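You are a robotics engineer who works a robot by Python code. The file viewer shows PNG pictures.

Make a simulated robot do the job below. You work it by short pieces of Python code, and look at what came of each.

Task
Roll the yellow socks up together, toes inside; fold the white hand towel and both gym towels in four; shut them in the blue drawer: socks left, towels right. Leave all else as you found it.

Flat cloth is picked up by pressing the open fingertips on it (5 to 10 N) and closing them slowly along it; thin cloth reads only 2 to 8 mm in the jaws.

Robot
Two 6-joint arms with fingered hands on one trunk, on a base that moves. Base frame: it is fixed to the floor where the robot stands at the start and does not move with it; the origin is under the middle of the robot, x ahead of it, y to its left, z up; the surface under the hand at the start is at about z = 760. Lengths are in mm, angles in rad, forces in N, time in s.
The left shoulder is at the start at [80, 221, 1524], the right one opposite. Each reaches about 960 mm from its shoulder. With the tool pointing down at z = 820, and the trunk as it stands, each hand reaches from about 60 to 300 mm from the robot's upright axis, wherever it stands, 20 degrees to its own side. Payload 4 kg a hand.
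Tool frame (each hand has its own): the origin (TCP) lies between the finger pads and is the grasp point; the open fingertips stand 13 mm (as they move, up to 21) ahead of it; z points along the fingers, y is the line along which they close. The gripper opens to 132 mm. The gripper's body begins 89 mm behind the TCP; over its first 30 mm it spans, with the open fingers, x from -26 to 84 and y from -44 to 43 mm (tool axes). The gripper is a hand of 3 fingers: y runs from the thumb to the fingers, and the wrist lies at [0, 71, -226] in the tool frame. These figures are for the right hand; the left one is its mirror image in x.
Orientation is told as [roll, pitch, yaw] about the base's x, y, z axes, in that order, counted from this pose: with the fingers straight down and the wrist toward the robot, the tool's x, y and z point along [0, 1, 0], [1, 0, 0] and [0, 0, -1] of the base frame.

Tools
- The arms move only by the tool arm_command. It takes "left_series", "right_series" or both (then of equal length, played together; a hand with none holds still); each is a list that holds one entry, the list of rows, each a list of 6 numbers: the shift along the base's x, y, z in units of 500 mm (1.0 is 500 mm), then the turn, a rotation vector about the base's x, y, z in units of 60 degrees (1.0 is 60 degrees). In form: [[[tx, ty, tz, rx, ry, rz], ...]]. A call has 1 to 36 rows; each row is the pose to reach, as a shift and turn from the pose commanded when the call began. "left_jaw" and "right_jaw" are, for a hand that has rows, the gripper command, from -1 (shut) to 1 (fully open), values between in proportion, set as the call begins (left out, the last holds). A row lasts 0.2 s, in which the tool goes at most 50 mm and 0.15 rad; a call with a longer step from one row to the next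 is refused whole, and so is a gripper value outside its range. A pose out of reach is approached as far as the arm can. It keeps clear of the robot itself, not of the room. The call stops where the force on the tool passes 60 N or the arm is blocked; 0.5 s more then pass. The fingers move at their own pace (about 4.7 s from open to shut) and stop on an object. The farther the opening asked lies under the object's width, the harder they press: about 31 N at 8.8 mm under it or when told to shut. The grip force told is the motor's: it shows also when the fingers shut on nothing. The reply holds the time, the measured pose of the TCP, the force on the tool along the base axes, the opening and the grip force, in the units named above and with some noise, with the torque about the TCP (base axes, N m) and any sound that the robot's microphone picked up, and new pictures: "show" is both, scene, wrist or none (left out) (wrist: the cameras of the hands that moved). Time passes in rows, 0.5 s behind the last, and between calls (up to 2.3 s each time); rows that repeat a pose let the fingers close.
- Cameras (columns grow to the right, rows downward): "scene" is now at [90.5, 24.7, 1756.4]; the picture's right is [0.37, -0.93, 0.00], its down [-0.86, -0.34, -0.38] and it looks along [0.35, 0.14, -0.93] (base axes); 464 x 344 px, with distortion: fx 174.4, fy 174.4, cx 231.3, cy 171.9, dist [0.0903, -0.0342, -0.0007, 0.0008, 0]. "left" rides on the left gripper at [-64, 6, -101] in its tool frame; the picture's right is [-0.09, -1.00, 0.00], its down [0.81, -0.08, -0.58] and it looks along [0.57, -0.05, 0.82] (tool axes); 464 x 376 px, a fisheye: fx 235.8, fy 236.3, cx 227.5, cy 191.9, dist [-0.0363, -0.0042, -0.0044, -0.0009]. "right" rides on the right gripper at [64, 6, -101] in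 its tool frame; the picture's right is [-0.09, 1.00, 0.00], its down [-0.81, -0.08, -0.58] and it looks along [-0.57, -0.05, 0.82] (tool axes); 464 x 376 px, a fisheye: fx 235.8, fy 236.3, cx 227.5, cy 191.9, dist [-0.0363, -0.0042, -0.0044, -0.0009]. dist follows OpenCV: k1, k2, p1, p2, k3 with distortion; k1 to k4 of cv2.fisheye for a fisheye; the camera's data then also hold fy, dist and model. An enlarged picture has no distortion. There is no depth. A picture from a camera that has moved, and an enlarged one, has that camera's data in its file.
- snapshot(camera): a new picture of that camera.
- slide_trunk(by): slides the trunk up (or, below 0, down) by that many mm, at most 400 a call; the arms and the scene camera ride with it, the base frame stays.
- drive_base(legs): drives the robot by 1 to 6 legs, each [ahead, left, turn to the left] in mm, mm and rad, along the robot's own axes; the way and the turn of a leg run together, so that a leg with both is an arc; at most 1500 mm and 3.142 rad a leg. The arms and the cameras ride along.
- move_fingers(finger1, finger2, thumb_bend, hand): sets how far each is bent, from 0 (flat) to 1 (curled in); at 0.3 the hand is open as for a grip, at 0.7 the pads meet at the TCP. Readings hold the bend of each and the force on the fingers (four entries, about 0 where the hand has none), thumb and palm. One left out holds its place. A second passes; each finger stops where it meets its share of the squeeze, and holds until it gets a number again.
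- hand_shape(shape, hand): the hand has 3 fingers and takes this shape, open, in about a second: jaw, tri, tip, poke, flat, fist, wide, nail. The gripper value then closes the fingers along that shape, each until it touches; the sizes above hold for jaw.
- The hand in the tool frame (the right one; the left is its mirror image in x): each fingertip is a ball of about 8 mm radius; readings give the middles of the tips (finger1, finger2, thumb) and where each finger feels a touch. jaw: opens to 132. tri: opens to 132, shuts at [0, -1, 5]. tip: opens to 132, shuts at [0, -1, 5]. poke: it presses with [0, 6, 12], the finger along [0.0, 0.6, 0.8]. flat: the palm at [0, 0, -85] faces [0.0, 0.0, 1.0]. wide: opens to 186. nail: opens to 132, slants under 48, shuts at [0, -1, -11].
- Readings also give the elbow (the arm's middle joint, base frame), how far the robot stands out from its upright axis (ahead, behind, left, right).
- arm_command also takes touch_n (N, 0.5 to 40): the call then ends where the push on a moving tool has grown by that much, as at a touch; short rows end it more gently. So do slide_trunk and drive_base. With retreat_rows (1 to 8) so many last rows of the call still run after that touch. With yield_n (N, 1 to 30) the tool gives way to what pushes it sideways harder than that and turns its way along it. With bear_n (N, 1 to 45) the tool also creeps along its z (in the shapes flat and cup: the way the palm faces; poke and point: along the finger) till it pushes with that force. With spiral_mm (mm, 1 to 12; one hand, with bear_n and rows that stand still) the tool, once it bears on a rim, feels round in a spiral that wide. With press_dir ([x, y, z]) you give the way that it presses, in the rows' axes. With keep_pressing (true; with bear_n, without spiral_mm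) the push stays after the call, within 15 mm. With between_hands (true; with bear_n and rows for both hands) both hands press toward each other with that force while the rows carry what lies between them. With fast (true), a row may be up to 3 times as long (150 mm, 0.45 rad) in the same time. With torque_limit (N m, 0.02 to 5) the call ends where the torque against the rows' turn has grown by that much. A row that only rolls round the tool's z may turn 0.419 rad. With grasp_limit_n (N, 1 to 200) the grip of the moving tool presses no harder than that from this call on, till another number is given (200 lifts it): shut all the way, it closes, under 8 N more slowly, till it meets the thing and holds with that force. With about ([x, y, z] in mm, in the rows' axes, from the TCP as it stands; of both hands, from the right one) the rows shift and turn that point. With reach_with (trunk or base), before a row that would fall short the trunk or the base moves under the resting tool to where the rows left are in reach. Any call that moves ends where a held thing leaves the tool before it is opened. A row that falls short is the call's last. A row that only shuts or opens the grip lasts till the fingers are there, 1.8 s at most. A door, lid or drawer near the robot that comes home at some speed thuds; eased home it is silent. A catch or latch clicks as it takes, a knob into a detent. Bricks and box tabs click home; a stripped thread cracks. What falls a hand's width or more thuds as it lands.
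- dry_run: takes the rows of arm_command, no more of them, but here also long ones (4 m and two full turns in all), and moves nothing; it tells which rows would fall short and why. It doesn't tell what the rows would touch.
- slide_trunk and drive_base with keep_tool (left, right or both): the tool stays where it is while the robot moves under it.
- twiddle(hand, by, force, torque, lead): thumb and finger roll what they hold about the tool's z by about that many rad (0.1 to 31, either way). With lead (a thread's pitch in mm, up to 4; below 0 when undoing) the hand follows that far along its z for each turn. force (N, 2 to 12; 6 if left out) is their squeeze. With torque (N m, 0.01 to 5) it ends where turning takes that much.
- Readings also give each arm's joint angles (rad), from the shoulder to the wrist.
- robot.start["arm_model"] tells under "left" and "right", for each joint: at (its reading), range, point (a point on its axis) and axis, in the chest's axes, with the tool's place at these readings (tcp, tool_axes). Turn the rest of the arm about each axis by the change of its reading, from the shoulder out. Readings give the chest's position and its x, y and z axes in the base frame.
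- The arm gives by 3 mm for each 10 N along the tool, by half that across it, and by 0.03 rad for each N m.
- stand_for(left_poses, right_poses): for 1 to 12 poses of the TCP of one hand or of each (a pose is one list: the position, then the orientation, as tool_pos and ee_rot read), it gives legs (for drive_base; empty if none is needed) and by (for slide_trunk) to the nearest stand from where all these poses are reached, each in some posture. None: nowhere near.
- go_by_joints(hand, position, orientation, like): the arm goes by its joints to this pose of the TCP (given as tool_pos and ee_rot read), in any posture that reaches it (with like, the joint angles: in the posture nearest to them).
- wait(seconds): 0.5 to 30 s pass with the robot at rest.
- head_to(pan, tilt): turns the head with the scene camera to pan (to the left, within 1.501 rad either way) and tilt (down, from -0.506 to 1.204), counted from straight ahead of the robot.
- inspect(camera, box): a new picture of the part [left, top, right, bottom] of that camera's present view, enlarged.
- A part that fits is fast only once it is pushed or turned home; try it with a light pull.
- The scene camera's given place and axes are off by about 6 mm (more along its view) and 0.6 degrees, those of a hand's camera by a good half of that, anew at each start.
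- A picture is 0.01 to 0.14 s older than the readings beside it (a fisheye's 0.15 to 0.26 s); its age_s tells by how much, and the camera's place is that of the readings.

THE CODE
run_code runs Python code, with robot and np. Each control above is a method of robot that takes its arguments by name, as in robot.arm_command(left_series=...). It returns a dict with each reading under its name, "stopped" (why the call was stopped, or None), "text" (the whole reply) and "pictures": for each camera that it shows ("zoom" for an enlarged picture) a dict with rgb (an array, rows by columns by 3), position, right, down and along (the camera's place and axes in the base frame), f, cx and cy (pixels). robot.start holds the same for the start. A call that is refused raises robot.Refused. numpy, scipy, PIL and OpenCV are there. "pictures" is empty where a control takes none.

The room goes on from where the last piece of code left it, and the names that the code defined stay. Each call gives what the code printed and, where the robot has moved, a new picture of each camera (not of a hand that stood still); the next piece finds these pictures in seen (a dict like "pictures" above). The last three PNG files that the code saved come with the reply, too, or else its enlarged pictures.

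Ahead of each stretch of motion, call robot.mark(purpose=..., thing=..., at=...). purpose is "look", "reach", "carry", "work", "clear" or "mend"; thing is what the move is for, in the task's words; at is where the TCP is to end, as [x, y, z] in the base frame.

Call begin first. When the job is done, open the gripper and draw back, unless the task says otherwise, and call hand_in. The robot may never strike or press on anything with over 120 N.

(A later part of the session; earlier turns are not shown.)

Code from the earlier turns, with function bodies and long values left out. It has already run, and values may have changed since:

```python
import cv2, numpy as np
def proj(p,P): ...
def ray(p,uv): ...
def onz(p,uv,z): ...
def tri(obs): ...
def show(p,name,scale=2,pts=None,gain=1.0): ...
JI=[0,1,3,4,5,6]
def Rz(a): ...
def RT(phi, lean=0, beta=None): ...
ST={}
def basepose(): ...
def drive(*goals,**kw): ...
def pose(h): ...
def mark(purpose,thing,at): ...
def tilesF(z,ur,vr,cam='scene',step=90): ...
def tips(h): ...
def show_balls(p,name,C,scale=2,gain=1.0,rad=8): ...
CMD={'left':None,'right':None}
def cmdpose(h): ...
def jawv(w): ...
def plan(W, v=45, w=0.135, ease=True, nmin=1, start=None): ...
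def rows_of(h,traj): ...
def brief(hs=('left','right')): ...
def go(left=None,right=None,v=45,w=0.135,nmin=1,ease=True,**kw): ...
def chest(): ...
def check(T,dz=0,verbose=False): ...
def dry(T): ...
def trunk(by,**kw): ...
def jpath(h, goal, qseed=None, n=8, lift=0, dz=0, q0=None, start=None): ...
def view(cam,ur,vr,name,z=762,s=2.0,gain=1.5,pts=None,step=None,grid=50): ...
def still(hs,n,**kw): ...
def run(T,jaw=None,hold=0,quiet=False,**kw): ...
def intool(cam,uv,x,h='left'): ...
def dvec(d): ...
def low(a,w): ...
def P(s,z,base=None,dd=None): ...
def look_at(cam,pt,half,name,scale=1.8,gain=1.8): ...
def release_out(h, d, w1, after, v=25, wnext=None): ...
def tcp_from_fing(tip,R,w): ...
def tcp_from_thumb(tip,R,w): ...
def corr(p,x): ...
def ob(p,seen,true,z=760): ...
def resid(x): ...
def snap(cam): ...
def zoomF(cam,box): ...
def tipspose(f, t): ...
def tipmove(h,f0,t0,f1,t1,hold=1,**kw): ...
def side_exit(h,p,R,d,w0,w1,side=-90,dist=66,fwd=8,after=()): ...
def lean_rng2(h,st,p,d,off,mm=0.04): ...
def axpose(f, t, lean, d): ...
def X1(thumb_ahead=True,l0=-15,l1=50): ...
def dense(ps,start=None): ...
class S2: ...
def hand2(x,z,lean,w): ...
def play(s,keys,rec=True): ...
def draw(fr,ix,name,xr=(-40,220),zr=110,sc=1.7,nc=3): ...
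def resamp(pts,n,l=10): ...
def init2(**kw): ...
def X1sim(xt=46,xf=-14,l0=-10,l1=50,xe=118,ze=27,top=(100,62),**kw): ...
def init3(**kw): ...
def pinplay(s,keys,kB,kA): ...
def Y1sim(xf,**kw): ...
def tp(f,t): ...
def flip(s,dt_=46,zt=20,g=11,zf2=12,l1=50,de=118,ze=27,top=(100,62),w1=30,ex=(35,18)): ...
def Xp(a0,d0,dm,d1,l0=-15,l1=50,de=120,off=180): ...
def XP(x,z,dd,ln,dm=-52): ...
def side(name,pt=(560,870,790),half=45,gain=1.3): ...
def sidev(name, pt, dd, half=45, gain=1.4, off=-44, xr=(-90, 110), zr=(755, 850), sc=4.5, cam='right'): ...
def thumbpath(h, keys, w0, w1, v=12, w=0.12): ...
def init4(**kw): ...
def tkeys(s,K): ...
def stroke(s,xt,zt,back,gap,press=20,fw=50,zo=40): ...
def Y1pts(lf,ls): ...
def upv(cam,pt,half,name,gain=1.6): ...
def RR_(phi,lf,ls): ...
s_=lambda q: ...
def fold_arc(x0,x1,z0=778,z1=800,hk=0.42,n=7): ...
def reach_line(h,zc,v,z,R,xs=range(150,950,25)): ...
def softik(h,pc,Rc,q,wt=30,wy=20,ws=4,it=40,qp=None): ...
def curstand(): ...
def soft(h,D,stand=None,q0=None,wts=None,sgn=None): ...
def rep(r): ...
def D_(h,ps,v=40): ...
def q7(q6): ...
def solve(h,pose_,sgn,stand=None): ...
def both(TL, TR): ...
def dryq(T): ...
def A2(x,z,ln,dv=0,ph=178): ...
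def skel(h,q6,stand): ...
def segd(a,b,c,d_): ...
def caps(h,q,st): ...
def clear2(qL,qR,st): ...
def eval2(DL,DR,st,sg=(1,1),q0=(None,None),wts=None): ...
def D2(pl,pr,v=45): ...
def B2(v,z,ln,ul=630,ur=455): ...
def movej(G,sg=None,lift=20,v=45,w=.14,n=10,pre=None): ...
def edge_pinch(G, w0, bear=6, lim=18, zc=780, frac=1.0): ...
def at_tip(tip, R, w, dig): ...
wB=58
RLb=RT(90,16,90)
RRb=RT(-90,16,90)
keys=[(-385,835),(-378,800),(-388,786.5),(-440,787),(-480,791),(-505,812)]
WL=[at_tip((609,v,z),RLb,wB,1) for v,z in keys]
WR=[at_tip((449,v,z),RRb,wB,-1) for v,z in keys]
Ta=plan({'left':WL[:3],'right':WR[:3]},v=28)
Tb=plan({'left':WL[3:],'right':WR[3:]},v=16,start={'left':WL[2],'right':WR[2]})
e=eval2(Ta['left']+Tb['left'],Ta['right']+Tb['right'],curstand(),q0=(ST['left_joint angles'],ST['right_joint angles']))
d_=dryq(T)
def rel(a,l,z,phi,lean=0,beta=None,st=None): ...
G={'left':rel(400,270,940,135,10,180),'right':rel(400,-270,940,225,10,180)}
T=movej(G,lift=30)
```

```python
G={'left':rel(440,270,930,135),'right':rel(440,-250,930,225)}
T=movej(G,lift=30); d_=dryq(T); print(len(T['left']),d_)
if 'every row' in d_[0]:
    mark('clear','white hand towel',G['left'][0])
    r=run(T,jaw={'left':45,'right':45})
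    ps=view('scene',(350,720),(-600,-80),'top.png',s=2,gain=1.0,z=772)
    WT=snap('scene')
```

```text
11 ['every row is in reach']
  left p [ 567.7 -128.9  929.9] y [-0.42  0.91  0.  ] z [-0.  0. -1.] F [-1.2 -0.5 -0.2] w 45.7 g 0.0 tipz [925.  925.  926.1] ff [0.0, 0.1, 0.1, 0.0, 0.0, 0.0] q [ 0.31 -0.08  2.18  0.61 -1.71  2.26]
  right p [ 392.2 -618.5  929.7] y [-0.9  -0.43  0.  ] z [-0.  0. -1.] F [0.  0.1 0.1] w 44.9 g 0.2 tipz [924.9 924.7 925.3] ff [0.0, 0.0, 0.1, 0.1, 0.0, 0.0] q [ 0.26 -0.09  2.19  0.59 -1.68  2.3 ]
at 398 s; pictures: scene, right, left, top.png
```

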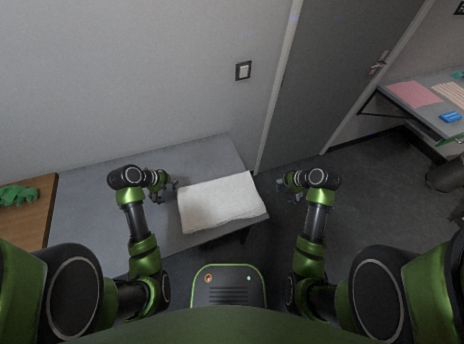

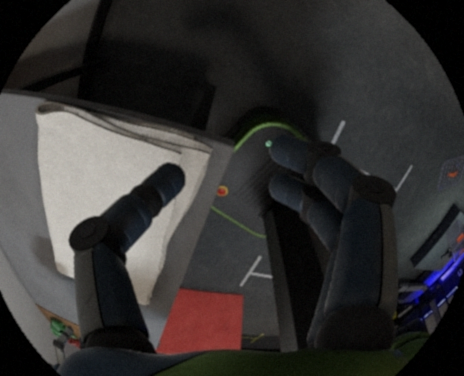

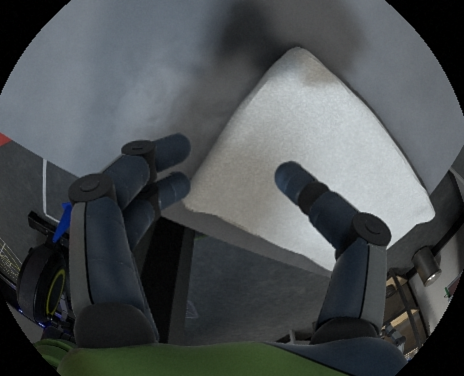

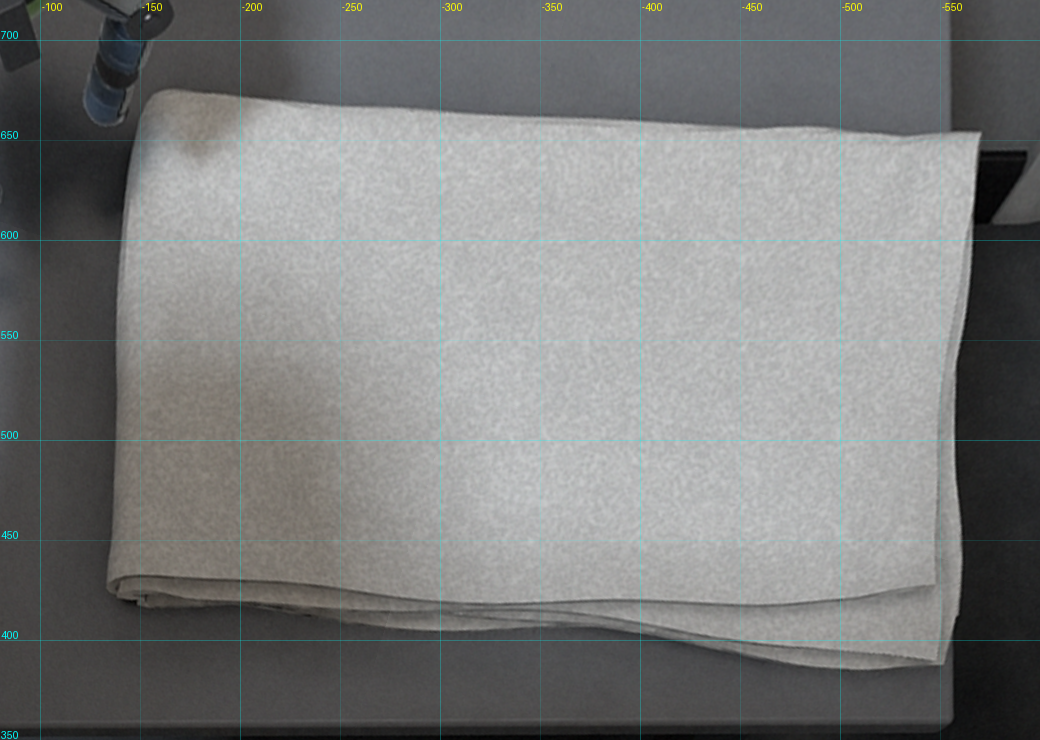

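```python
mark('reach','green gym towel',(540,370,930))
r=drive((70,150,-8),(100,620,0)); CMD['left']=CMD['right']=None
brief()
ps=view('scene',(720,1030),(470,1060),'top.png',s=2.6,gain=1.5,z=775,step=40)
GS1=ps
```

```text
drive [[-85.65 376.21   0.21]
 [ -2.86 471.33   0.14]] stopped None -> [105.3 633.3  -0.3]
  left p [544.3 900.2 929.7] y [-0.7   0.71  0.  ] z [-0.  0. -1.] F [-1.1 -0.7 -0.3] w 45.7 g 0.0 tipz [924.8 924.8 925.9] ff [0.0, 0.0, 0.1, 0.0, 0.0, 0.1] q [ 0.31 -0.08  2.18  0.62 -1.71  2.26]
  right p [541.9 379.6 930.2] y [-0.71 -0.7   0.  ] z [-0.  0. -1.] F [0.3 0.1 0.6] w 44.9 g 0.0 tipz [925.4 925.2 925.8] ff [0.0, 0.1, 0.1, 0.0, 0.1, 0.0] q [ 0.26 -0.09  2.2   0.59 -1.68  2.3 ]
at 403 s; pictures: scene, right, left, top.png
```

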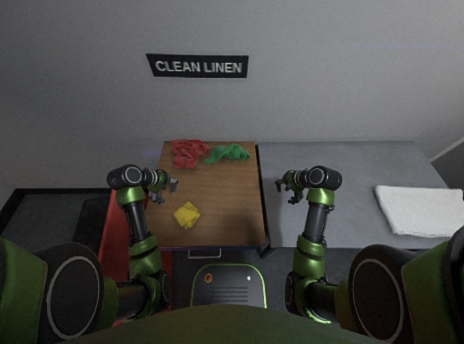

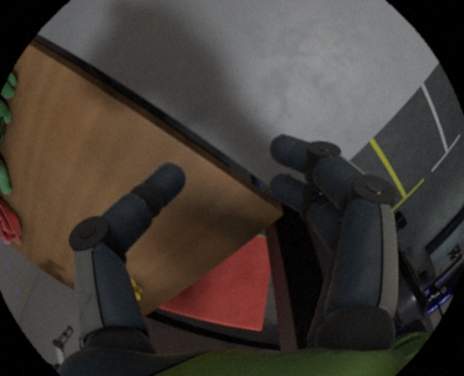

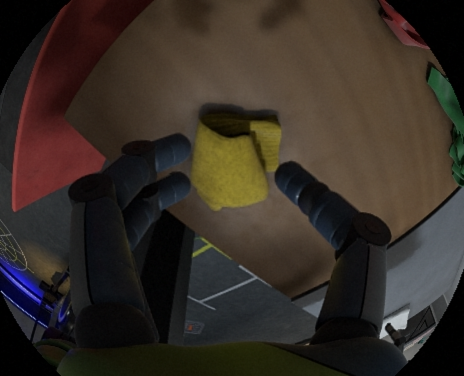

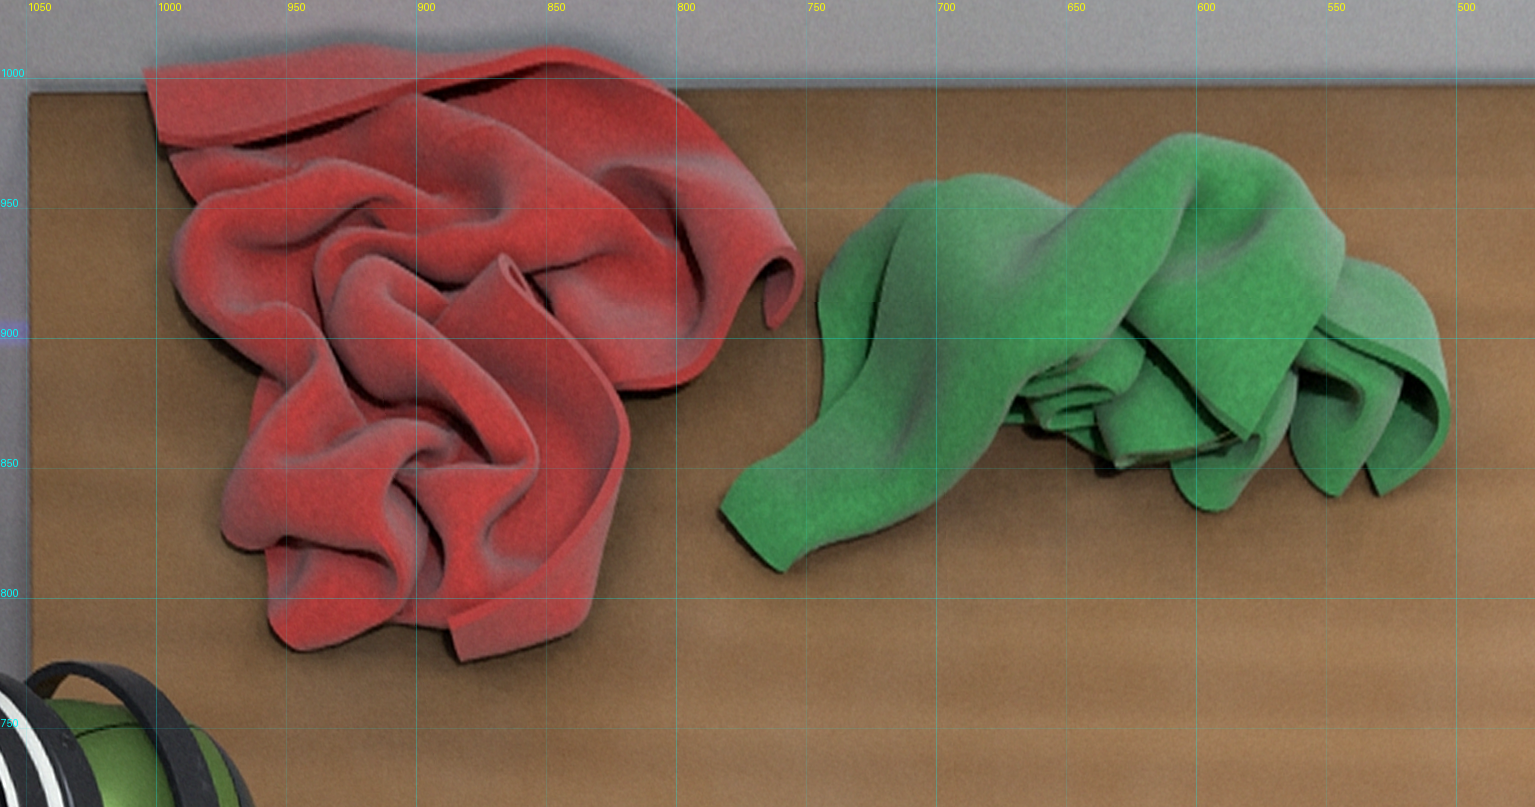

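```python
GA=look_at('scene',(880,570,780),13,'a.png',2.2,1.9)
GB=look_at('scene',(870,700,780),15,'b.png',2.2,1.9)
GC=look_at('scene',(880,880,780),24,'c.png',2.2,1.9)
print(GA['position'])
```

```text
[ 206.08  632.03 1632.22]
at 403 s; pictures: a.png, b.png, c.png
```

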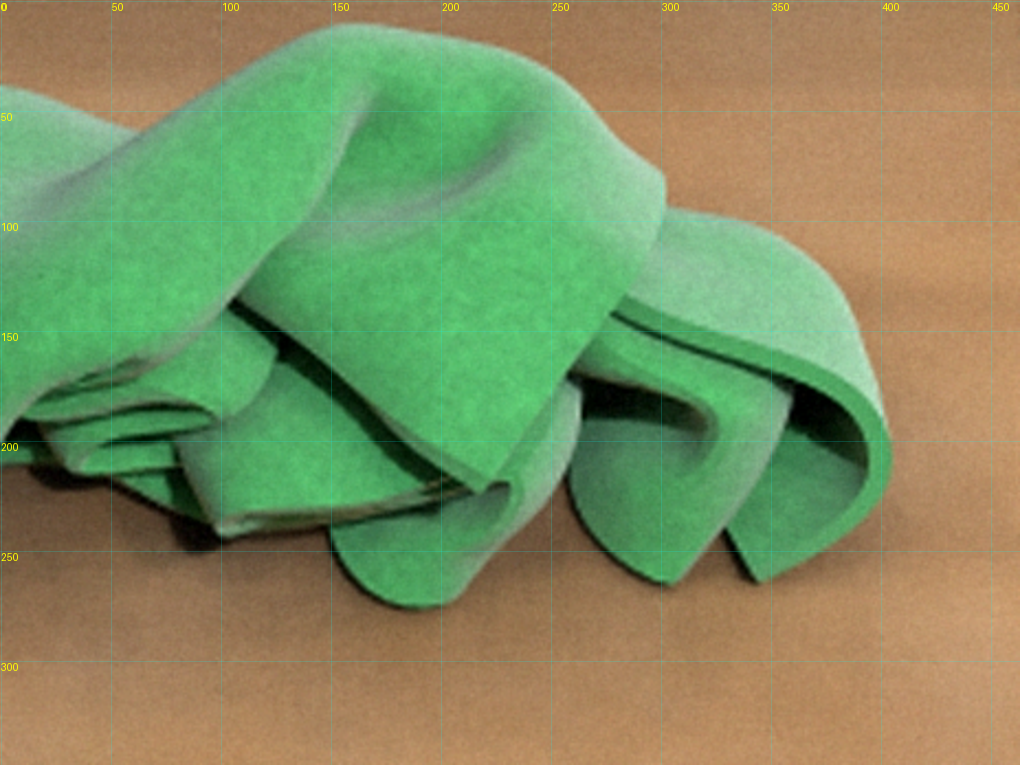

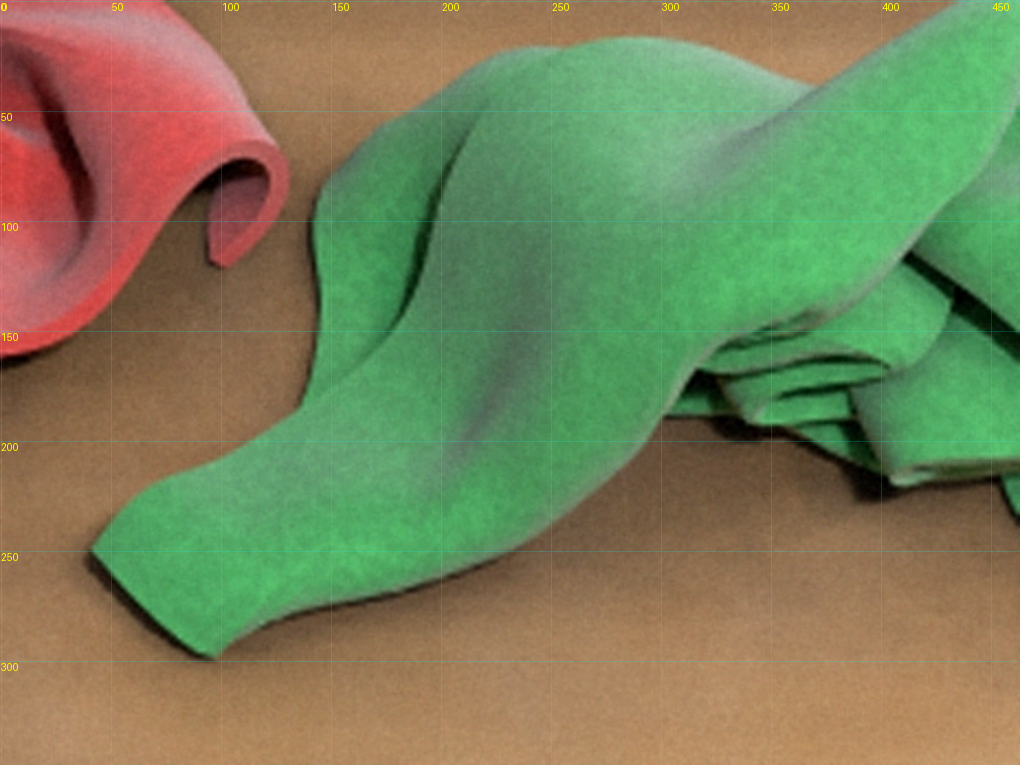

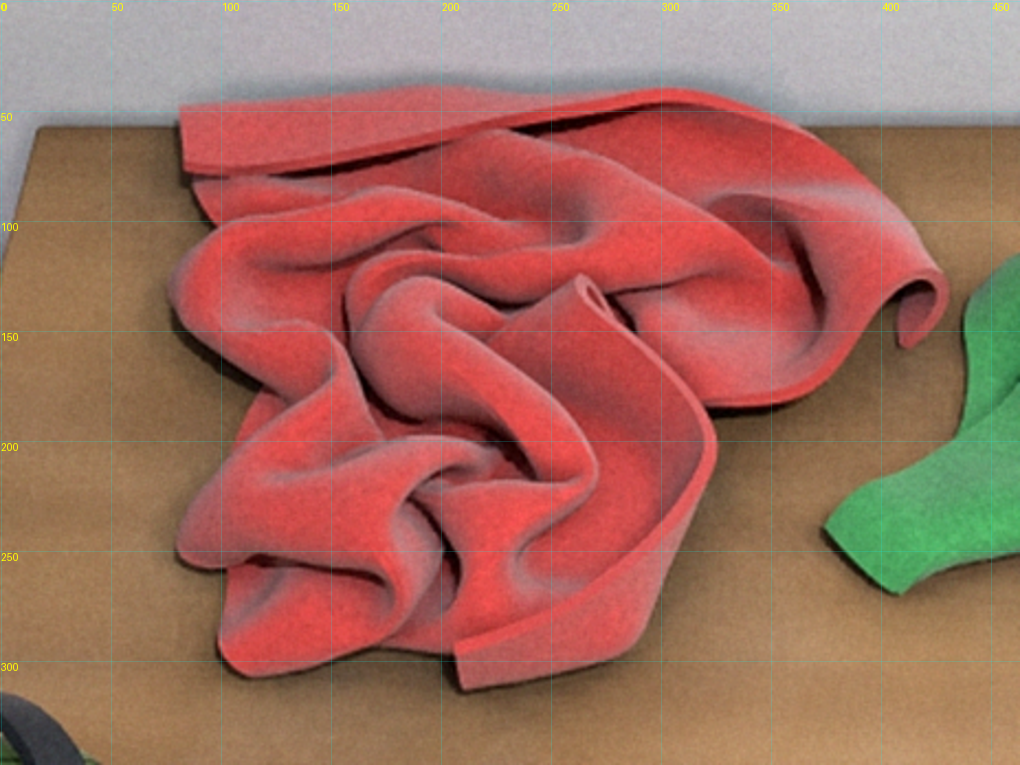

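```python
zl=upv('left',(880,640,780),45,'l.png',2.4); zr=upv('right',(880,580,780),40,'r.png',2.0)
print(zl['position'],zr['position'])
```

```text
[ 585.28  950.28 1031.3 ] [ 582.91  329.12 1031.9 ]
at 403 s; pictures: l.png, r.png
```

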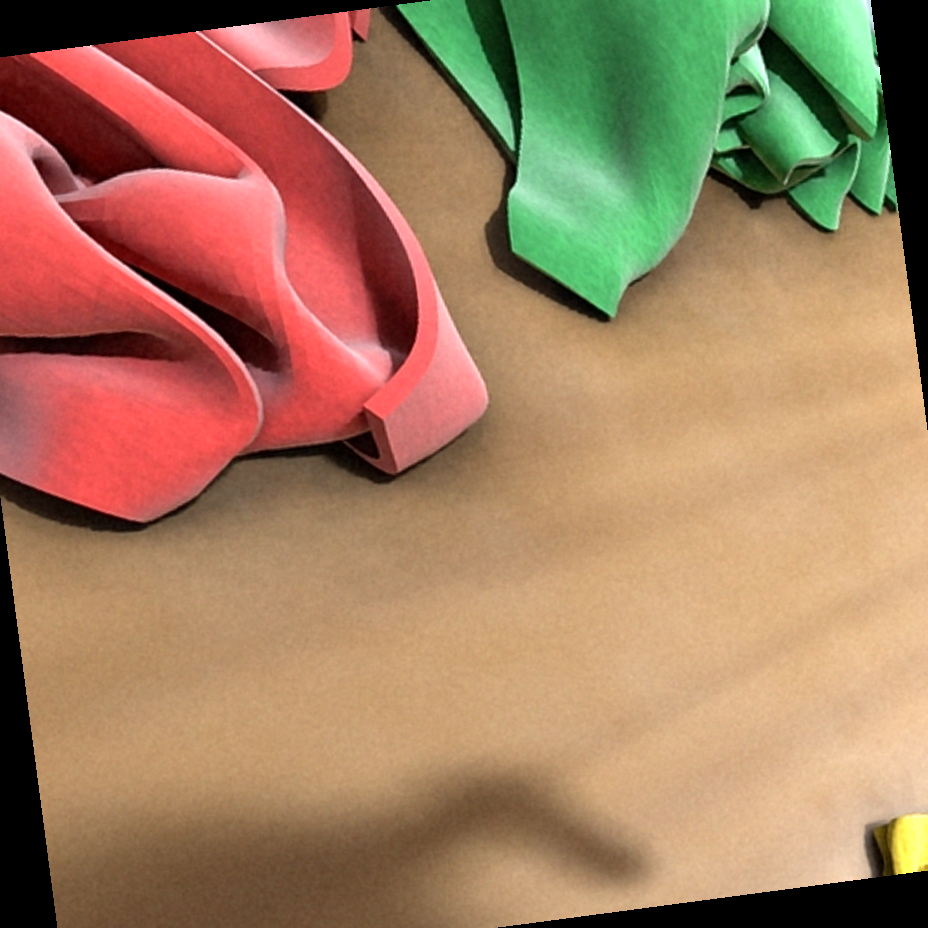

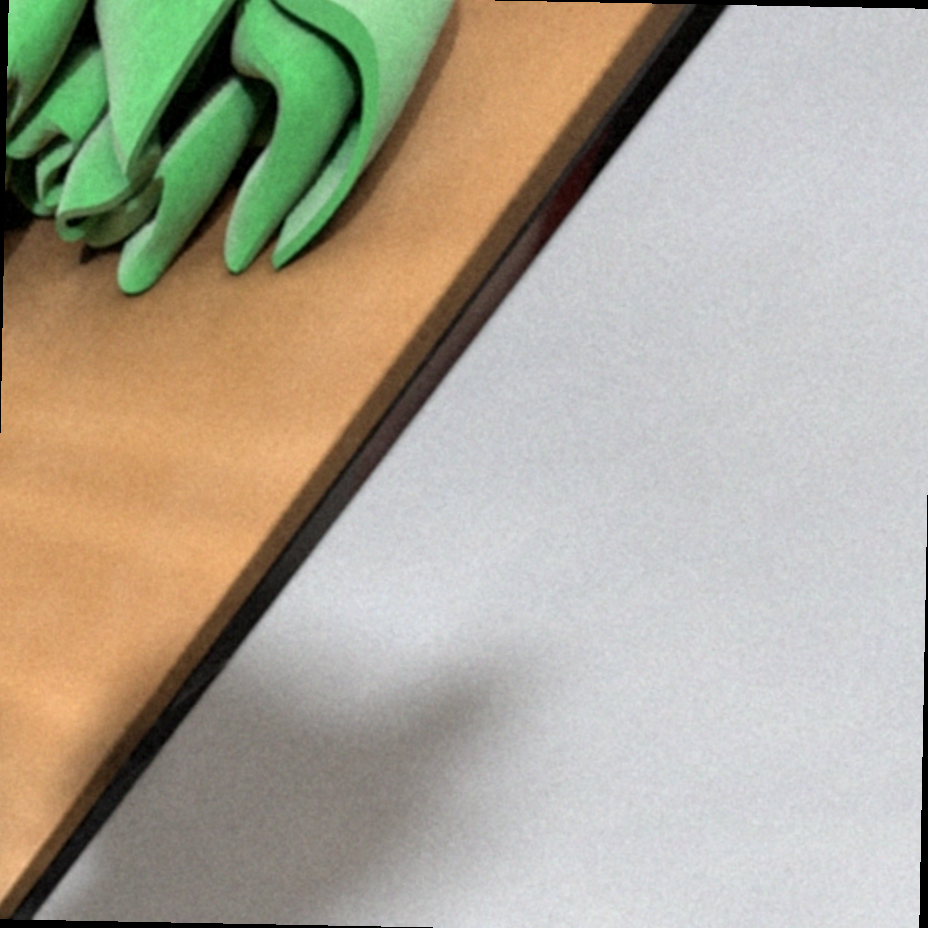

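```python
show(zl,'l.png',2,gain=2.4); show(zr,'r.png',2,gain=2.0)
d=ray(GA,(221,217))[0]
for z in (775,785,795,805,815):
    X=onz(GA,(221,217),z)[0]; print(X.round(),proj(zl,X).round(),proj(zr,X).round())
```

```text
[864. 580. 775.] [360. 436.] [104. 376.]
[856. 580. 785.] [362. 443.] [101. 384.]
[849. 581. 795.] [365. 450.] [ 97. 393.]
[841. 582. 805.] [368. 458.] [ 93. 402.]
[833. 582. 815.] [371. 466.] [ 88. 411.]
at 403 s; pictures: l.png, r.png
```

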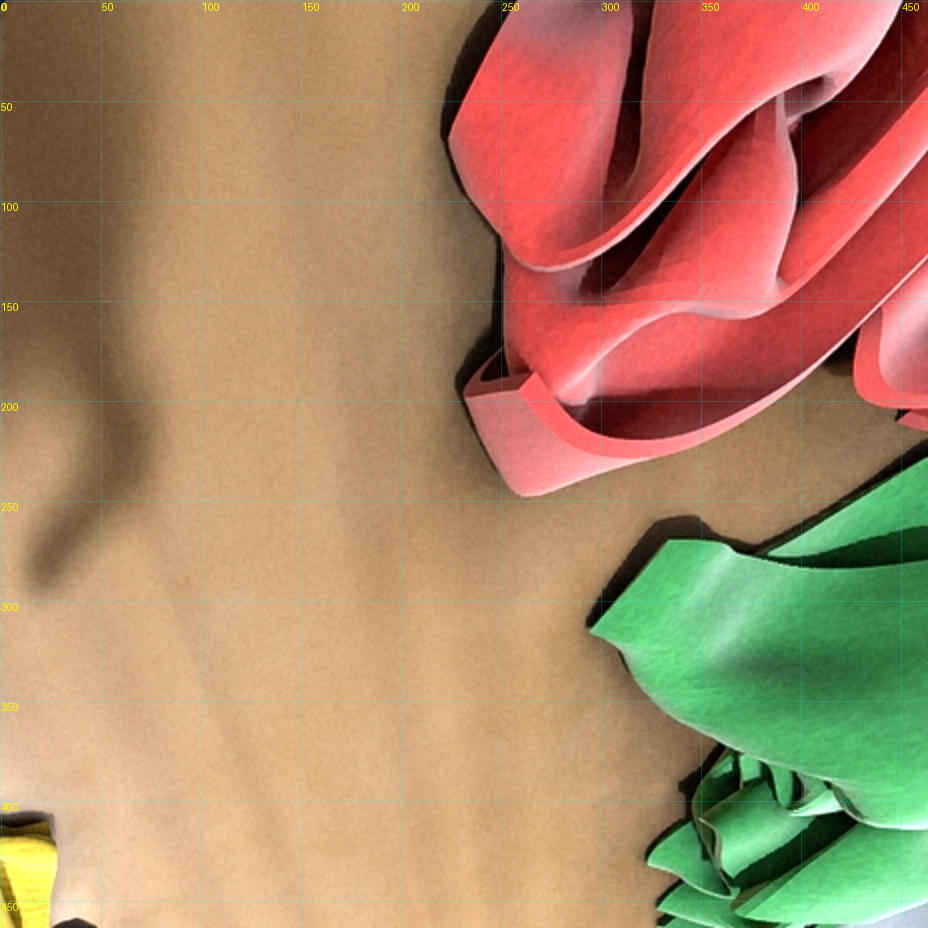

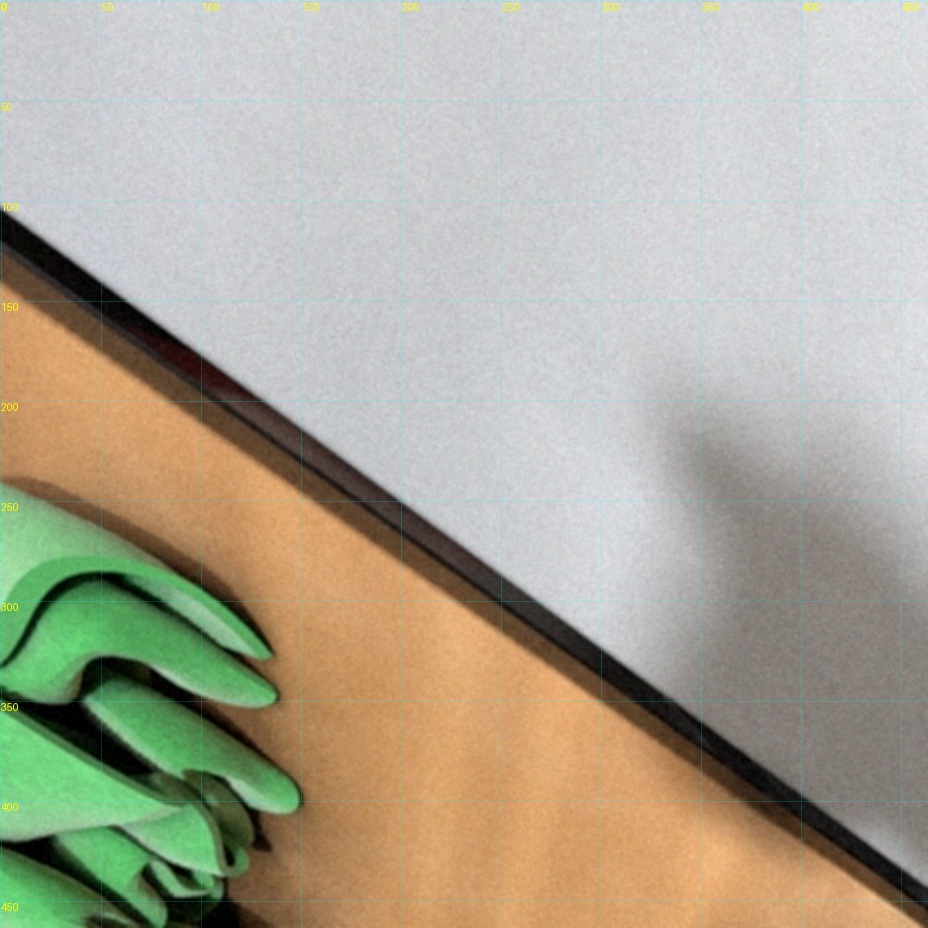

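```python
print('G1',tri([(GA,(221,217)),(zl,(366,457)),(zr,(92,401))]))
print('G2',tri([(GA,(344,264)),(zr,(136,328))]))
print('G3',tri([(GB,(96,298)),(zl,(295,315))]), tri([(GB,(42,249)),(zl,(334,269))]))
print('R1',tri([(GC,(207,293)),(zl,(265,186))]), tri([(GC,(210,313)),(zl,(233,199))]))
def online(p,uv,q,a,b):
    # point on the ray of p through uv that lies on the image line a-b of q
    n=np.cross(ray(q,a)[0],ray(q,b)[0]); d=ray(p,uv)[0]
    return p['position']+d*((q['position']-p['position'])@n)/(d@n)
print('right edge',online(GA,(255,170),zr,(92,401),(0,352)),online(GA,(280,135),zr,(92,401),(0,352)))
print('left edge',online(GA,(165,178),zl,(366,457),(428,411)),online(GA,(110,138),zl,(366,457),(428,411)))
print('under flap lobe', tri([(GA,(101,240)),(zl,(352,409))]), tri([(GA,(232,218)),(zl,(366,446))]))
```

```text
G1 (array([841.5 , 581.62, 803.93]), [0.24629479929257536, 0.8678308706913087, 0.6610095064677016])
G2 (array([852.54, 527.13, 760.07]), [1.4962698587567629, 1.4962698587566607])
G3 (array([823.39, 761.45, 757.49]), [1.1971843713719261, 1.1971843713716805]) (array([843.24, 784.87, 764.83]), [1.0131470296124685, 1.0131470296124272])
R1 (array([784.  , 883.69, 787.69]), [0.9511825308022471, 0.9511825308022256]) (array([782.65, 885.83, 766.67]), [0.8808751074162907, 0.8808751074163157])
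right edge [856.95 567.83 815.32] [868.73 557.75 823.17]
left edge [859.62 603.99 806.59] [877.5  626.39 810.2 ]
under flap lobe (array([851.77, 630.17, 776.57]), [0.9442792161812511, 0.9442792161814918]) (array([855.73, 576.12, 787.12]), [1.26072531745396, 1.2607253174539481])
at 403 s; pictures: none, as the robot has not moved
```

```python
Pg=np.array([860,579,812.])
for h in ('left','right'):
  for th in (0,20,40):
    for nm,ph in (('thumb below',th),('fingers below',th+180)):
      for ln in (50,):
        for sg in (1,-1):
            q,dev,pe=solve(h,(Pg,RT(ph,ln,th+180)),sg)
            if pe<3 and np.abs(dev).max()<15: print(h,th,nm,ln,sg,q.round(2),dev.round(),round(pe,1))
```

```text
left 0 thumb below 50 1 [-0.45  0.85  0.33 -0.08 -1.02  0.48] [1. 1.] 0.0
left 0 thumb below 50 -1 [-0.45  0.85  0.33 -0.08 -1.02  0.48] [1. 1.] 0.0
left 0 fingers below 50 1 [-0.52  0.67  0.33  0.8   0.72  2.5 ] [1. 2.] 0.0
left 0 fingers below 50 -1 [-0.52  0.67  0.33 -2.34 -0.72 -0.65] [1. 2.] 0.0
right 0 thumb below 50 1 [-0.3   0.61  0.79 -0.05 -1.23  0.31] [0. 0.] 0.0
right 0 thumb below 50 -1 [-0.3   0.61  0.79 -0.05 -1.23  0.31] [ 0. -0.] 0.0
right 0 fingers below 50 1 [-0.36  0.42  0.77  0.78  0.51  2.43] [ 0. -0.] 0.0
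right 0 fingers below 50 -1 [-0.36  0.42  0.77 -2.35 -0.51 -0.72] [0. 0.] 0.0
right 20 thumb below 50 1 [-0.23  0.59  0.82  0.02 -1.24 -0.13] [0. 0.] 0.0
right 20 thumb below 50 -1 [-0.23  0.59  0.82  0.02 -1.24 -0.13] [ 0. -0.] 0.0
right 20 fingers below 50 1 [-0.19  0.39  0.82  2.66 -0.39  0.45] [ 0. -1.] 0.0
right 20 fingers below 50 -1 [-0.2   0.38  0.83 -0.42  0.39 -2.75] [ 0. -0.] 0.0
right 40 thumb below 50 1 [-0.15  0.67  0.69  0.1  -1.21 -0.58] [0. 0.] 0.0
right 40 thumb below 50 -1 [-0.15  0.67  0.69  0.1  -1.21 -0.58] [ 0. -0.] 0.0
right 40 fingers below 50 1 [-0.06  0.53  0.59  2.1  -0.77  0.89] [ 0. -0.] 0.0
right 40 fingers below 50 -1 [-0.06  0.53  0.59 -1.04  0.77 -2.25] [0. 0.] 0.0
at 403 s; pictures: none, as the robot has not moved
```

```python
RRg=RT(25,55,205); RLg=RT(20,10,200)
PR=np.array([860,579,812.]); PL=np.array([838,745,778.])
st=curstand()
for du,dz in ((0,0),(0,-80),(0,-150),(0,-220)):
    s_=(st[0]+du,st[1],st[2],st[3]+dz)
    e=eval2([(PL+[0,0,70],RLg),(PL,RLg)],[(PR-RRg[:,2]*70,RRg),(PR,RRg)],s_,sg=(None,None))
    print(du,dz,e[0][1][-1].round(),e[1][1][-1].round(),np.round(e[2:],1),e[0][3][-1].round(2),e[1][3][-1].round(2))
for ln in (20,30,40):
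  for dz in (0,-80,-150):
    s_=(st[0],st[1],st[2],st[3]+dz); r_=soft('left',[(PL,RT(20,ln,200))],s_); print(ln,dz,r_[1].round(),r_[2].round(),r_[3].round(2))
print({k:ST[k] for k in ST if 'stand' in k or 'out' in k or 'ahead' in k})
```

```text
0 0 [20. -2.] [0. 0.] [ 19.7   0.5  48.5 289. ] [-0.14  0.85  0.33  0.25 -1.31  0.42] [-0.2   0.54  0.87  0.06 -1.16 -0.25]
0 -80 [ 8. -1.] [0. 0.] [  8.4   0.2  59.  292.9] [-0.14  0.98  0.33  0.24 -1.64  0.47] [-0.2   0.5   1.17  0.06 -1.42 -0.24]
0 -150 [ 2. -3.] [0. 0.] [ 30.2   0.4  67.2 304.3] [-0.13  1.05  0.4   0.27 -1.87  0.56] [-0.2   0.52  1.34  0.06 -1.61 -0.23]
0 -220 [ 22. -30.] [0. 0.] [ 34.3   0.5  52.6 309. ] [-0.14  0.67  1.31  0.39 -1.87  1.09] [-0.2   0.57  1.46  0.06 -1.78 -0.22]
20 0 [[11.  1.]] [0.] [[-0.16  0.85  0.33  0.18 -1.3   0.43]]
20 -80 [[0. 0.]] [0.] [[-0.16  0.96  0.38  0.17 -1.65  0.5 ]]
20 -150 [[  7. -11.]] [0.] [[-0.18  0.75  0.98  0.2  -1.87  0.77]]
30 0 [[3. 1.]] [0.] [[-0.19  0.84  0.33  0.1  -1.29  0.5 ]]
30 -80 [[0. 0.]] [0.] [[-0.2   0.73  0.81  0.09 -1.69  0.56]]
30 -150 [[ 3. -2.]] [0.] [[-0.2   0.68  1.09  0.09 -1.87  0.61]]
40 0 [[ 0. -0.]] [0.] [[-0.23  0.68  0.61  0.   -1.3   0.59]]
40 -80 [[0. 0.]] [0.] [[-0.23  0.6   1.    0.   -1.6   0.59]]
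40 -150 [[0. 0.]] [0.] [[-0.23  0.6   1.2   0.   -1.8   0.59]]
{'stands out': [500.0, 290.0, 380.0, 360.0], "left joints allow a turn about the tool's z of": [0.524, -0.698], "right joints allow a turn about the tool's z of": [0.698, -0.524], 'left hand out of reach, approached as far as the arm can': "row 3 (row 3: the arm would meet the robot's body; short by 16.0 mm and 0.052 rad)"}
at 403 s; pictures: none, as the robot has not moved
```

```python
ps=view('scene',(-100,700),(200,1200),'top.png',s=1.0,gain=2.5,z=0,grid=100)
p=snap('scene'); zz=zoomF('scene',[90,180,330,330]); show(zz,'s.png',2.2,gain=2.5)
```

```text
at 403 s; pictures: top.png, s.png
```

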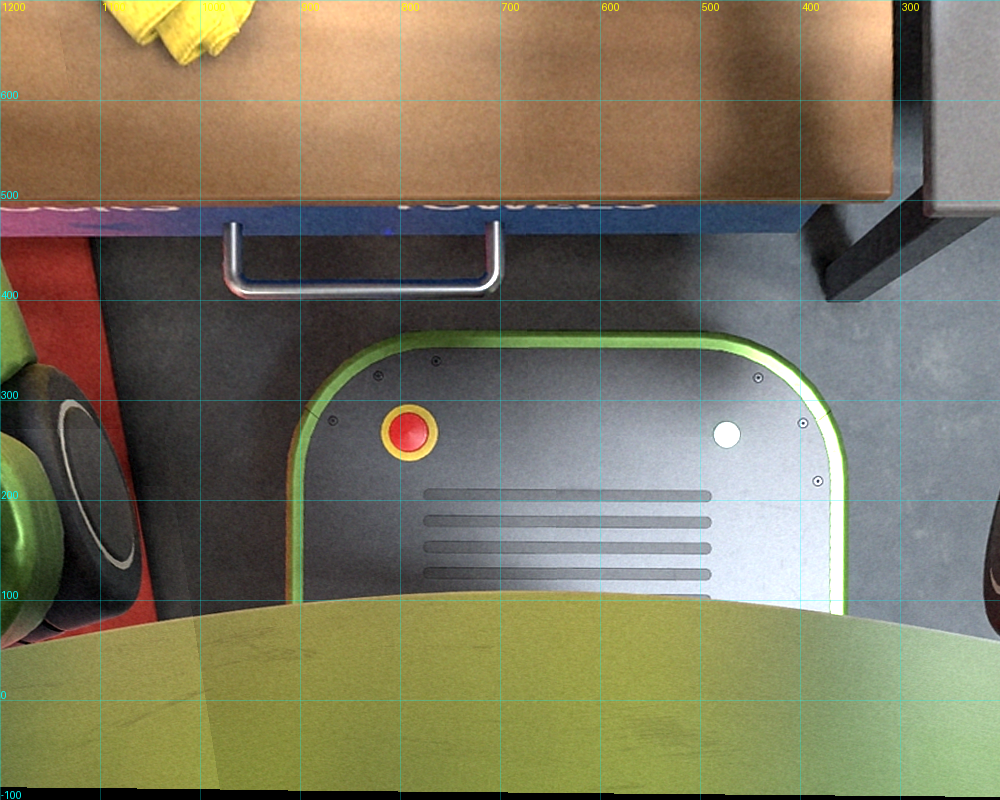

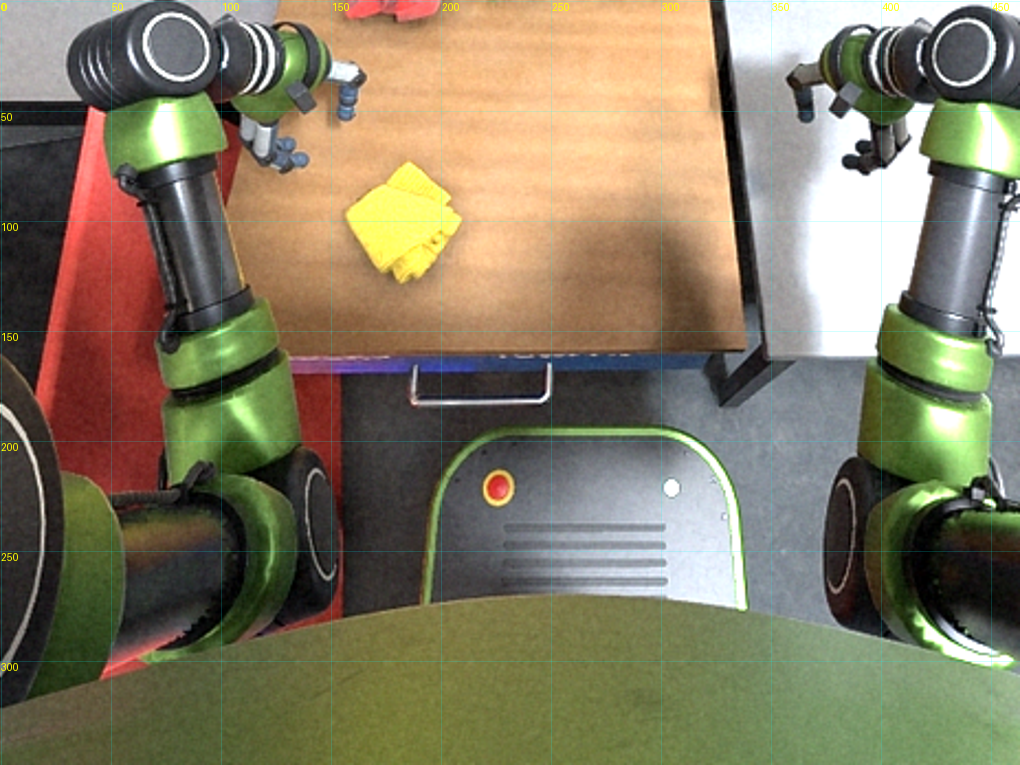

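```python
for RLg in (RT(20,0,200),RT(20,8,200)):
  for u_,dz in ((170,0),(200,0),(230,0),(200,40),(200,-40)):
    s_=(u_,670,0,st[3]+dz)
    e=eval2([(PL+[0,0,70],RLg),(PL,RLg)],[(PR-RRg[:,2]*70,RRg),(PR,RRg)],s_,sg=(None,None))
    print(u_,dz,e[0][1].round().tolist(),e[1][1][-1].round(),np.round(e[2:],1),e[0][3][-1].round(2),e[1][3][-1].round(2))
```

```text
170 0 [[5.0, -2.0], [14.0, -4.0]] [0. 0.] [ 13.8   0.3  71.5 257.9] [-0.18  0.85  0.33  0.35 -1.55  0.5 ] [-0.15  0.3   1.25  0.08 -1.3  -0.3 ]
200 0 [[4.0, -10.0], [7.0, -3.0]] [0. 0.] [  9.7   0.4  78.  244.9] [-0.19  0.85  0.33  0.35 -1.66  0.51] [-0.15  0.21  1.37  0.07 -1.33 -0.29]
230 0 [[14.0, -25.0], [3.0, -2.0]] [ 0. -0.] [ 24.9   0.3  80.  235.3] [-0.2   0.73  0.56  0.37 -1.83  0.57] [-0.17  0.13  1.48  0.07 -1.36 -0.28]
200 40 [[3.0, -1.0], [13.0, -4.0]] [0. 0.] [ 13.2   0.3  72.  244.9] [-0.19  0.79  0.33  0.35 -1.5   0.48] [-0.16  0.23  1.23  0.08 -1.21 -0.3 ]
200 -40 [[16.0, -30.0], [4.0, -3.0]] [ 0. -0.] [ 29.9   0.3  80.4 246.7] [-0.19  0.81  0.53  0.37 -1.87  0.58] [-0.15  0.21  1.49  0.07 -1.45 -0.28]
170 0 [[0.0, 0.0], [7.0, -1.0]] [0. 0.] [  7.1   0.1  64.2 257.9] [-0.21  0.86  0.33  0.29 -1.55  0.5 ] [-0.15  0.3   1.25  0.08 -1.3  -0.3 ]
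200 0 [[10.0, -15.0], [3.0, -1.0]] [0. 0.] [ 15.3   0.3  68.9 244.9] [-0.22  0.74  0.55  0.3  -1.72  0.56] [-0.15  0.21  1.37  0.07 -1.33 -0.29]
230 0 [[14.0, -17.0], [1.0, -1.0]] [ 0. -0.] [ 16.5   0.2  70.2 235.3] [-0.23  0.61  0.79  0.31 -1.84  0.61] [-0.17  0.13  1.48  0.07 -1.36 -0.28]
200 40 [[0.0, 0.0], [6.0, -1.0]] [0. 0.] [  6.5   0.1  64.9 244.9] [-0.22  0.79  0.33  0.29 -1.49  0.49] [-0.16  0.23  1.23  0.08 -1.21 -0.3 ]
200 -40 [[17.0, -21.0], [2.0, -7.0]] [ 0. -0.] [ 21.    0.3  72.6 246.7] [-0.22  0.69  0.78  0.34 -1.87  0.72] [-0.15  0.21  1.49  0.07 -1.45 -0.28]
at 403 s; pictures: none, as the robot has not moved
```

```python
PL=np.array([838,767,778.])
for ph in (140,170,200):
  for dz in (0,-60,-120,-180):
    s_=(st[0],st[1],st[2],st[3]+dz); RLg=RT(ph)
    e=eval2([(PL+[0,0,70],RLg),(PL,RLg)],[(PR-RRg[:,2]*70,RRg),(PR,RRg)],s_,sg=(1,None))
    print(ph,dz,e[0][1].round().tolist(),e[1][1][-1].round(),np.round(e[2:],1),e[0][3][-1].round(2),e[1][3][-1].round(2))
```

```text
140 0 [[0.0, 0.0], [1.0, -1.0]] [0. 0.] [  1.3   0.  106.1 289. ] [-0.06  0.74  0.53  0.57 -0.73  2.2 ] [-0.2   0.54  0.87  0.06 -1.16 -0.25]
140 -60 [[0.0, 0.0], [0.0, -0.0]] [0. 0.] [  0.4   0.  107.6 290.9] [-0.06  0.66  0.85  0.47 -0.97  2.35] [-0.2   0.51  1.11  0.06 -1.36 -0.24]
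140 -120 [[0.0, 0.0], [0.0, -0.0]] [0. 0.] [  0.2   0.  107.9 298.5] [-0.06  0.65  1.05  0.43 -1.14  2.44] [-0.2   0.51  1.27  0.06 -1.53 -0.23]
140 -180 [[0.0, 0.0], [0.0, -0.0]] [0. 0.] [  0.8   0.  108.1 309.6] [-0.06  0.67  1.19  0.41 -1.29  2.51] [-0.2   0.54  1.4   0.06 -1.69 -0.23]
170 0 [[1.0, 8.0], [2.0, 5.0]] [0. 0.] [  8.5   0.  110.  289. ] [-0.1   0.68  0.64  0.22 -0.62  2.85] [-0.2   0.54  0.87  0.06 -1.16 -0.25]
170 -60 [[1.0, 10.0], [1.0, 8.0]] [0. 0.] [ 10.4   0.  110.3 290.9] [-0.09  0.61  0.93  0.21 -0.86  2.85] [-0.2   0.51  1.11  0.06 -1.36 -0.24]
170 -120 [[1.0, 12.0], [1.0, 10.0]] [0. 0.] [ 12.1   0.  109.6 298.5] [-0.09  0.61  1.12  0.21 -1.05  2.85] [-0.2   0.51  1.27  0.06 -1.53 -0.23]
170 -180 [[1.0, 14.0], [1.0, 12.0]] [0. 0.] [ 13.6   0.  108.4 309.6] [-0.09  0.63  1.25  0.2  -1.21  2.85] [-0.2   0.54  1.4   0.06 -1.69 -0.23]
200 0 [[6.0, 37.0], [9.0, 31.0]] [0. 0.] [ 36.6   0.1 124.9 289. ] [-0.06  0.73  0.54  0.35 -0.62  2.85] [-0.2   0.54  0.87  0.06 -1.16 -0.25]
200 -60 [[4.0, 40.0], [7.0, 36.0]] [0. 0.] [ 39.7   0.1 119.8 290.9] [-0.06  0.61  0.93  0.3  -0.85  2.85] [-0.2   0.51  1.11  0.06 -1.36 -0.24]
200 -120 [[3.0, 42.0], [5.0, 39.0]] [0. 0.] [ 41.8   0.1 115.2 298.5] [-0.07  0.59  1.14  0.26 -1.03  2.85] [-0.2   0.51  1.27  0.06 -1.53 -0.23]
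200 -180 [[3.0, 43.0], [3.0, 42.0]] [0. 0.] [ 43.2   0.1 110.2 309.6] [-0.08  0.61  1.28  0.23 -1.18  2.85] [-0.2   0.54  1.4   0.06 -1.69 -0.23]
at 403 s; pictures: none, as the robot has not moved
```

```python
s0=(0,0,0,1391.)
def minlean(h,p,th,leans,q0,ph=0):
    for ln in leans:
        q=q7(q0); r_=softik(h,np.array(p,float)-[0,0,s0[3]],RT(th+ph,ln,th+180),q,ws=.3,it=80)
        if r_[2]<1 and np.degrees(np.linalg.norm(r_[3]))<3: 
            el=skel(h,r_[0][JI],s0)['elc']; return '%3d(%4d,%4d)'%(ln,el[0],el[1])
    return '   --       '
for lat in (-140,-250):
  print('right thumb-below, lat',lat)
  for z in (1350,1200,1050,900,790):
    print(z,[minlean('right',(a,lat,z),15,range(0,121,10),[-.2,.3,1.4,0,-1.4,0]) for a in (300,400,500,600,700,800)])
for lat in (140,250):
  print('left phi 120, lat',lat)
  for z in (1350,1200,1050,900,790):
    print(z,[minlean('left',(a,lat,z),0,range(0,121,10),[0,.3,1.4,.5,-1.2,2.2],120) for a in (300,400,500,600,700,800)])
```

```text
right thumb-below, lat -140
1350 ['   --       ', '   --       ', '   --       ', '   --       ', ' 90( 321,-208)', ' 80( 384,-206)']
1200 ['   --       ', '   --       ', '   --       ', '120(  61,-223)', ' 80( 258,-210)', ' 70( 348,-205)']
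1050 ['   --       ', '110(-156,-275)', '100( -67,-237)', ' 70( 124,-217)', ' 60( 246,-207)', ' 50( 352,-199)']
900 [' 80( -93,-449)', ' 70(-115,-268)', ' 50(  47,-227)', ' 50( 144,-214)', ' 40( 273,-200)', ' 30( 415,-187)']
790 [' 30( -68,-280)', ' 30(  16,-237)', ' 30( 111,-216)', ' 30( 210,-203)', ' 20( 381,-182)', ' 60( 342,-203)']
right thumb-below, lat -250
1350 ['   --       ', '   --       ', '   --       ', '   --       ', ' 90( 318,-273)', ' 90( 365,-271)']
1200 ['   --       ', '   --       ', '   --       ', '110(  89,-226)', ' 80( 259,-257)', ' 70( 348,-260)']
1050 ['110(  82,  19)', '110( -78, -78)', '100( -37,-171)', ' 70( 129,-234)', ' 60( 247,-247)', ' 50( 353,-250)']
900 [' 80(  15,  15)', ' 70( -84,-136)', ' 50(  49,-217)', ' 50( 145,-232)', ' 40( 272,-241)', ' 30( 417,-243)']
790 [' 30( -83,-185)', ' 30(   9,-212)', ' 30( 108,-226)', ' 30( 207,-233)', ' 20( 372,-237)', ' 60( 347,-255)']
left phi 120, lat 140
1350 ['   --       ', '   --       ', '   --       ', '120( 133, 216)', ' 30( 409, 206)', '  0( 449, 209)']
1200 ['   --       ', '120(-113, 241)', '110( -38, 227)', ' 20( 311, 210)', ' 10( 382, 209)', '  0( 442, 209)']
1050 ['110(-131, 379)', ' 90(-154, 258)', ' 10( 178, 214)', '  0( 283, 211)', '  0( 350, 210)', '  0( 422, 209)']
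900 [' 50(-173, 359)', '  0(  38, 221)', '  0( 137, 216)', '  0( 229, 213)', '  0( 321, 211)', ' 10( 388, 210)']
790 ['  0( -76, 233)', '  0(  21, 222)', '  0( 120, 217)', '  0( 221, 213)', '  0( 336, 211)', ' 30( 365, 209)']
left phi 120, lat 250
1350 ['   --       ', '   --       ', '   --       ', ' 40( 358, 298)', ' 30( 404, 282)', '  0( 442, 267)']
1200 ['   --       ', '120( -68, 127)', '110( -12, 182)', ' 30( 284, 269)', ' 10( 378, 270)', '  0( 441, 267)']
1050 ['   --       ', ' 80( -65,  73)', ' 70( -29, 168)', ' 10( 254, 255)', '  0( 352, 262)', '  0( 424, 265)']
900 [' 50(   7,  -8)', '  0(  54, 211)', '  0( 145, 235)', '  0( 234, 248)', '  0( 324, 257)', ' 10( 394, 264)']
790 ['  0( -43, 160)', '  0(  36, 206)', '  0( 129, 231)', '  0( 228, 247)', '  0( 344, 260)', ' 40( 349, 264)']
at 403 s; pictures: none, as the robot has not moved
```

```python
RLg=RT(140); RRg=RT(25,55,205)
TH1=np.array([864,577,800.])
G={'left':(np.array([838,767,845.]),RLg),'right':at_tip(TH1-dvec(25)*62+[0,0,14],RRg,30,-1)}
T=movej(G,lift={'left':10,'right':40}); d_=dryq(T); print(len(T['left']),d_)
print(np.array([p for p,_ in T['right']]).round().T)
if 'every row' in d_[0]:
    mark('reach','green gym towel',at_tip(TH1,RRg,30,-1)[0])
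    r=run(T,jaw={'left':32,'right':30})
    zl2=look_at('left',(840,760,765),75,'l.png',2,2.0); zr2=look_at('right',(855,585,805),85,'r.png',2,2.0)
```

```text
22 ['every row is in reach']
[[551. 571. 591. 610. 630. 650. 669. 688. 706. 723. 740. 755. 768. 780. 791. 800. 807. 813. 816. 816. 816. 816.]
 [375. 368. 363. 359. 358. 358. 359. 363. 369. 377. 386. 398. 411. 425. 441. 457. 474. 492. 510. 528. 546. 555.]
 [929. 926. 925. 924. 924. 924. 924. 923. 922. 920. 918. 914. 910. 905. 898. 891. 883. 874. 863. 853. 841. 835.]]
  left p [838.3 766.3 844.6] y [-0.77  0.64 -0.  ] z [ 0. -0. -1.] F [-1.4 -0.6 -0.6] w 31.6 g 0.0 tipz [839.2 839.8 839.7] ff [0.0, 0.1, 0.0, 0.0, 0.1, 0.0] q [-0.06  0.64  0.92  0.46 -1.01  2.38]
  right p [816.4 554.5 834.9] y [0.52 0.24 0.82] z [ 0.74  0.35 -0.57] F [-0.7  0.1 -3.2] w 30.8 g 0.0 tipz [850.8 849.9 813.3] ff [0.0, 0.0, 0.1, 0.0, 0.1, 0.1] q [-0.17  0.35  1.25  0.08 -1.35 -0.29]
at 408 s; pictures: scene, right, left, l.png, r.png
```

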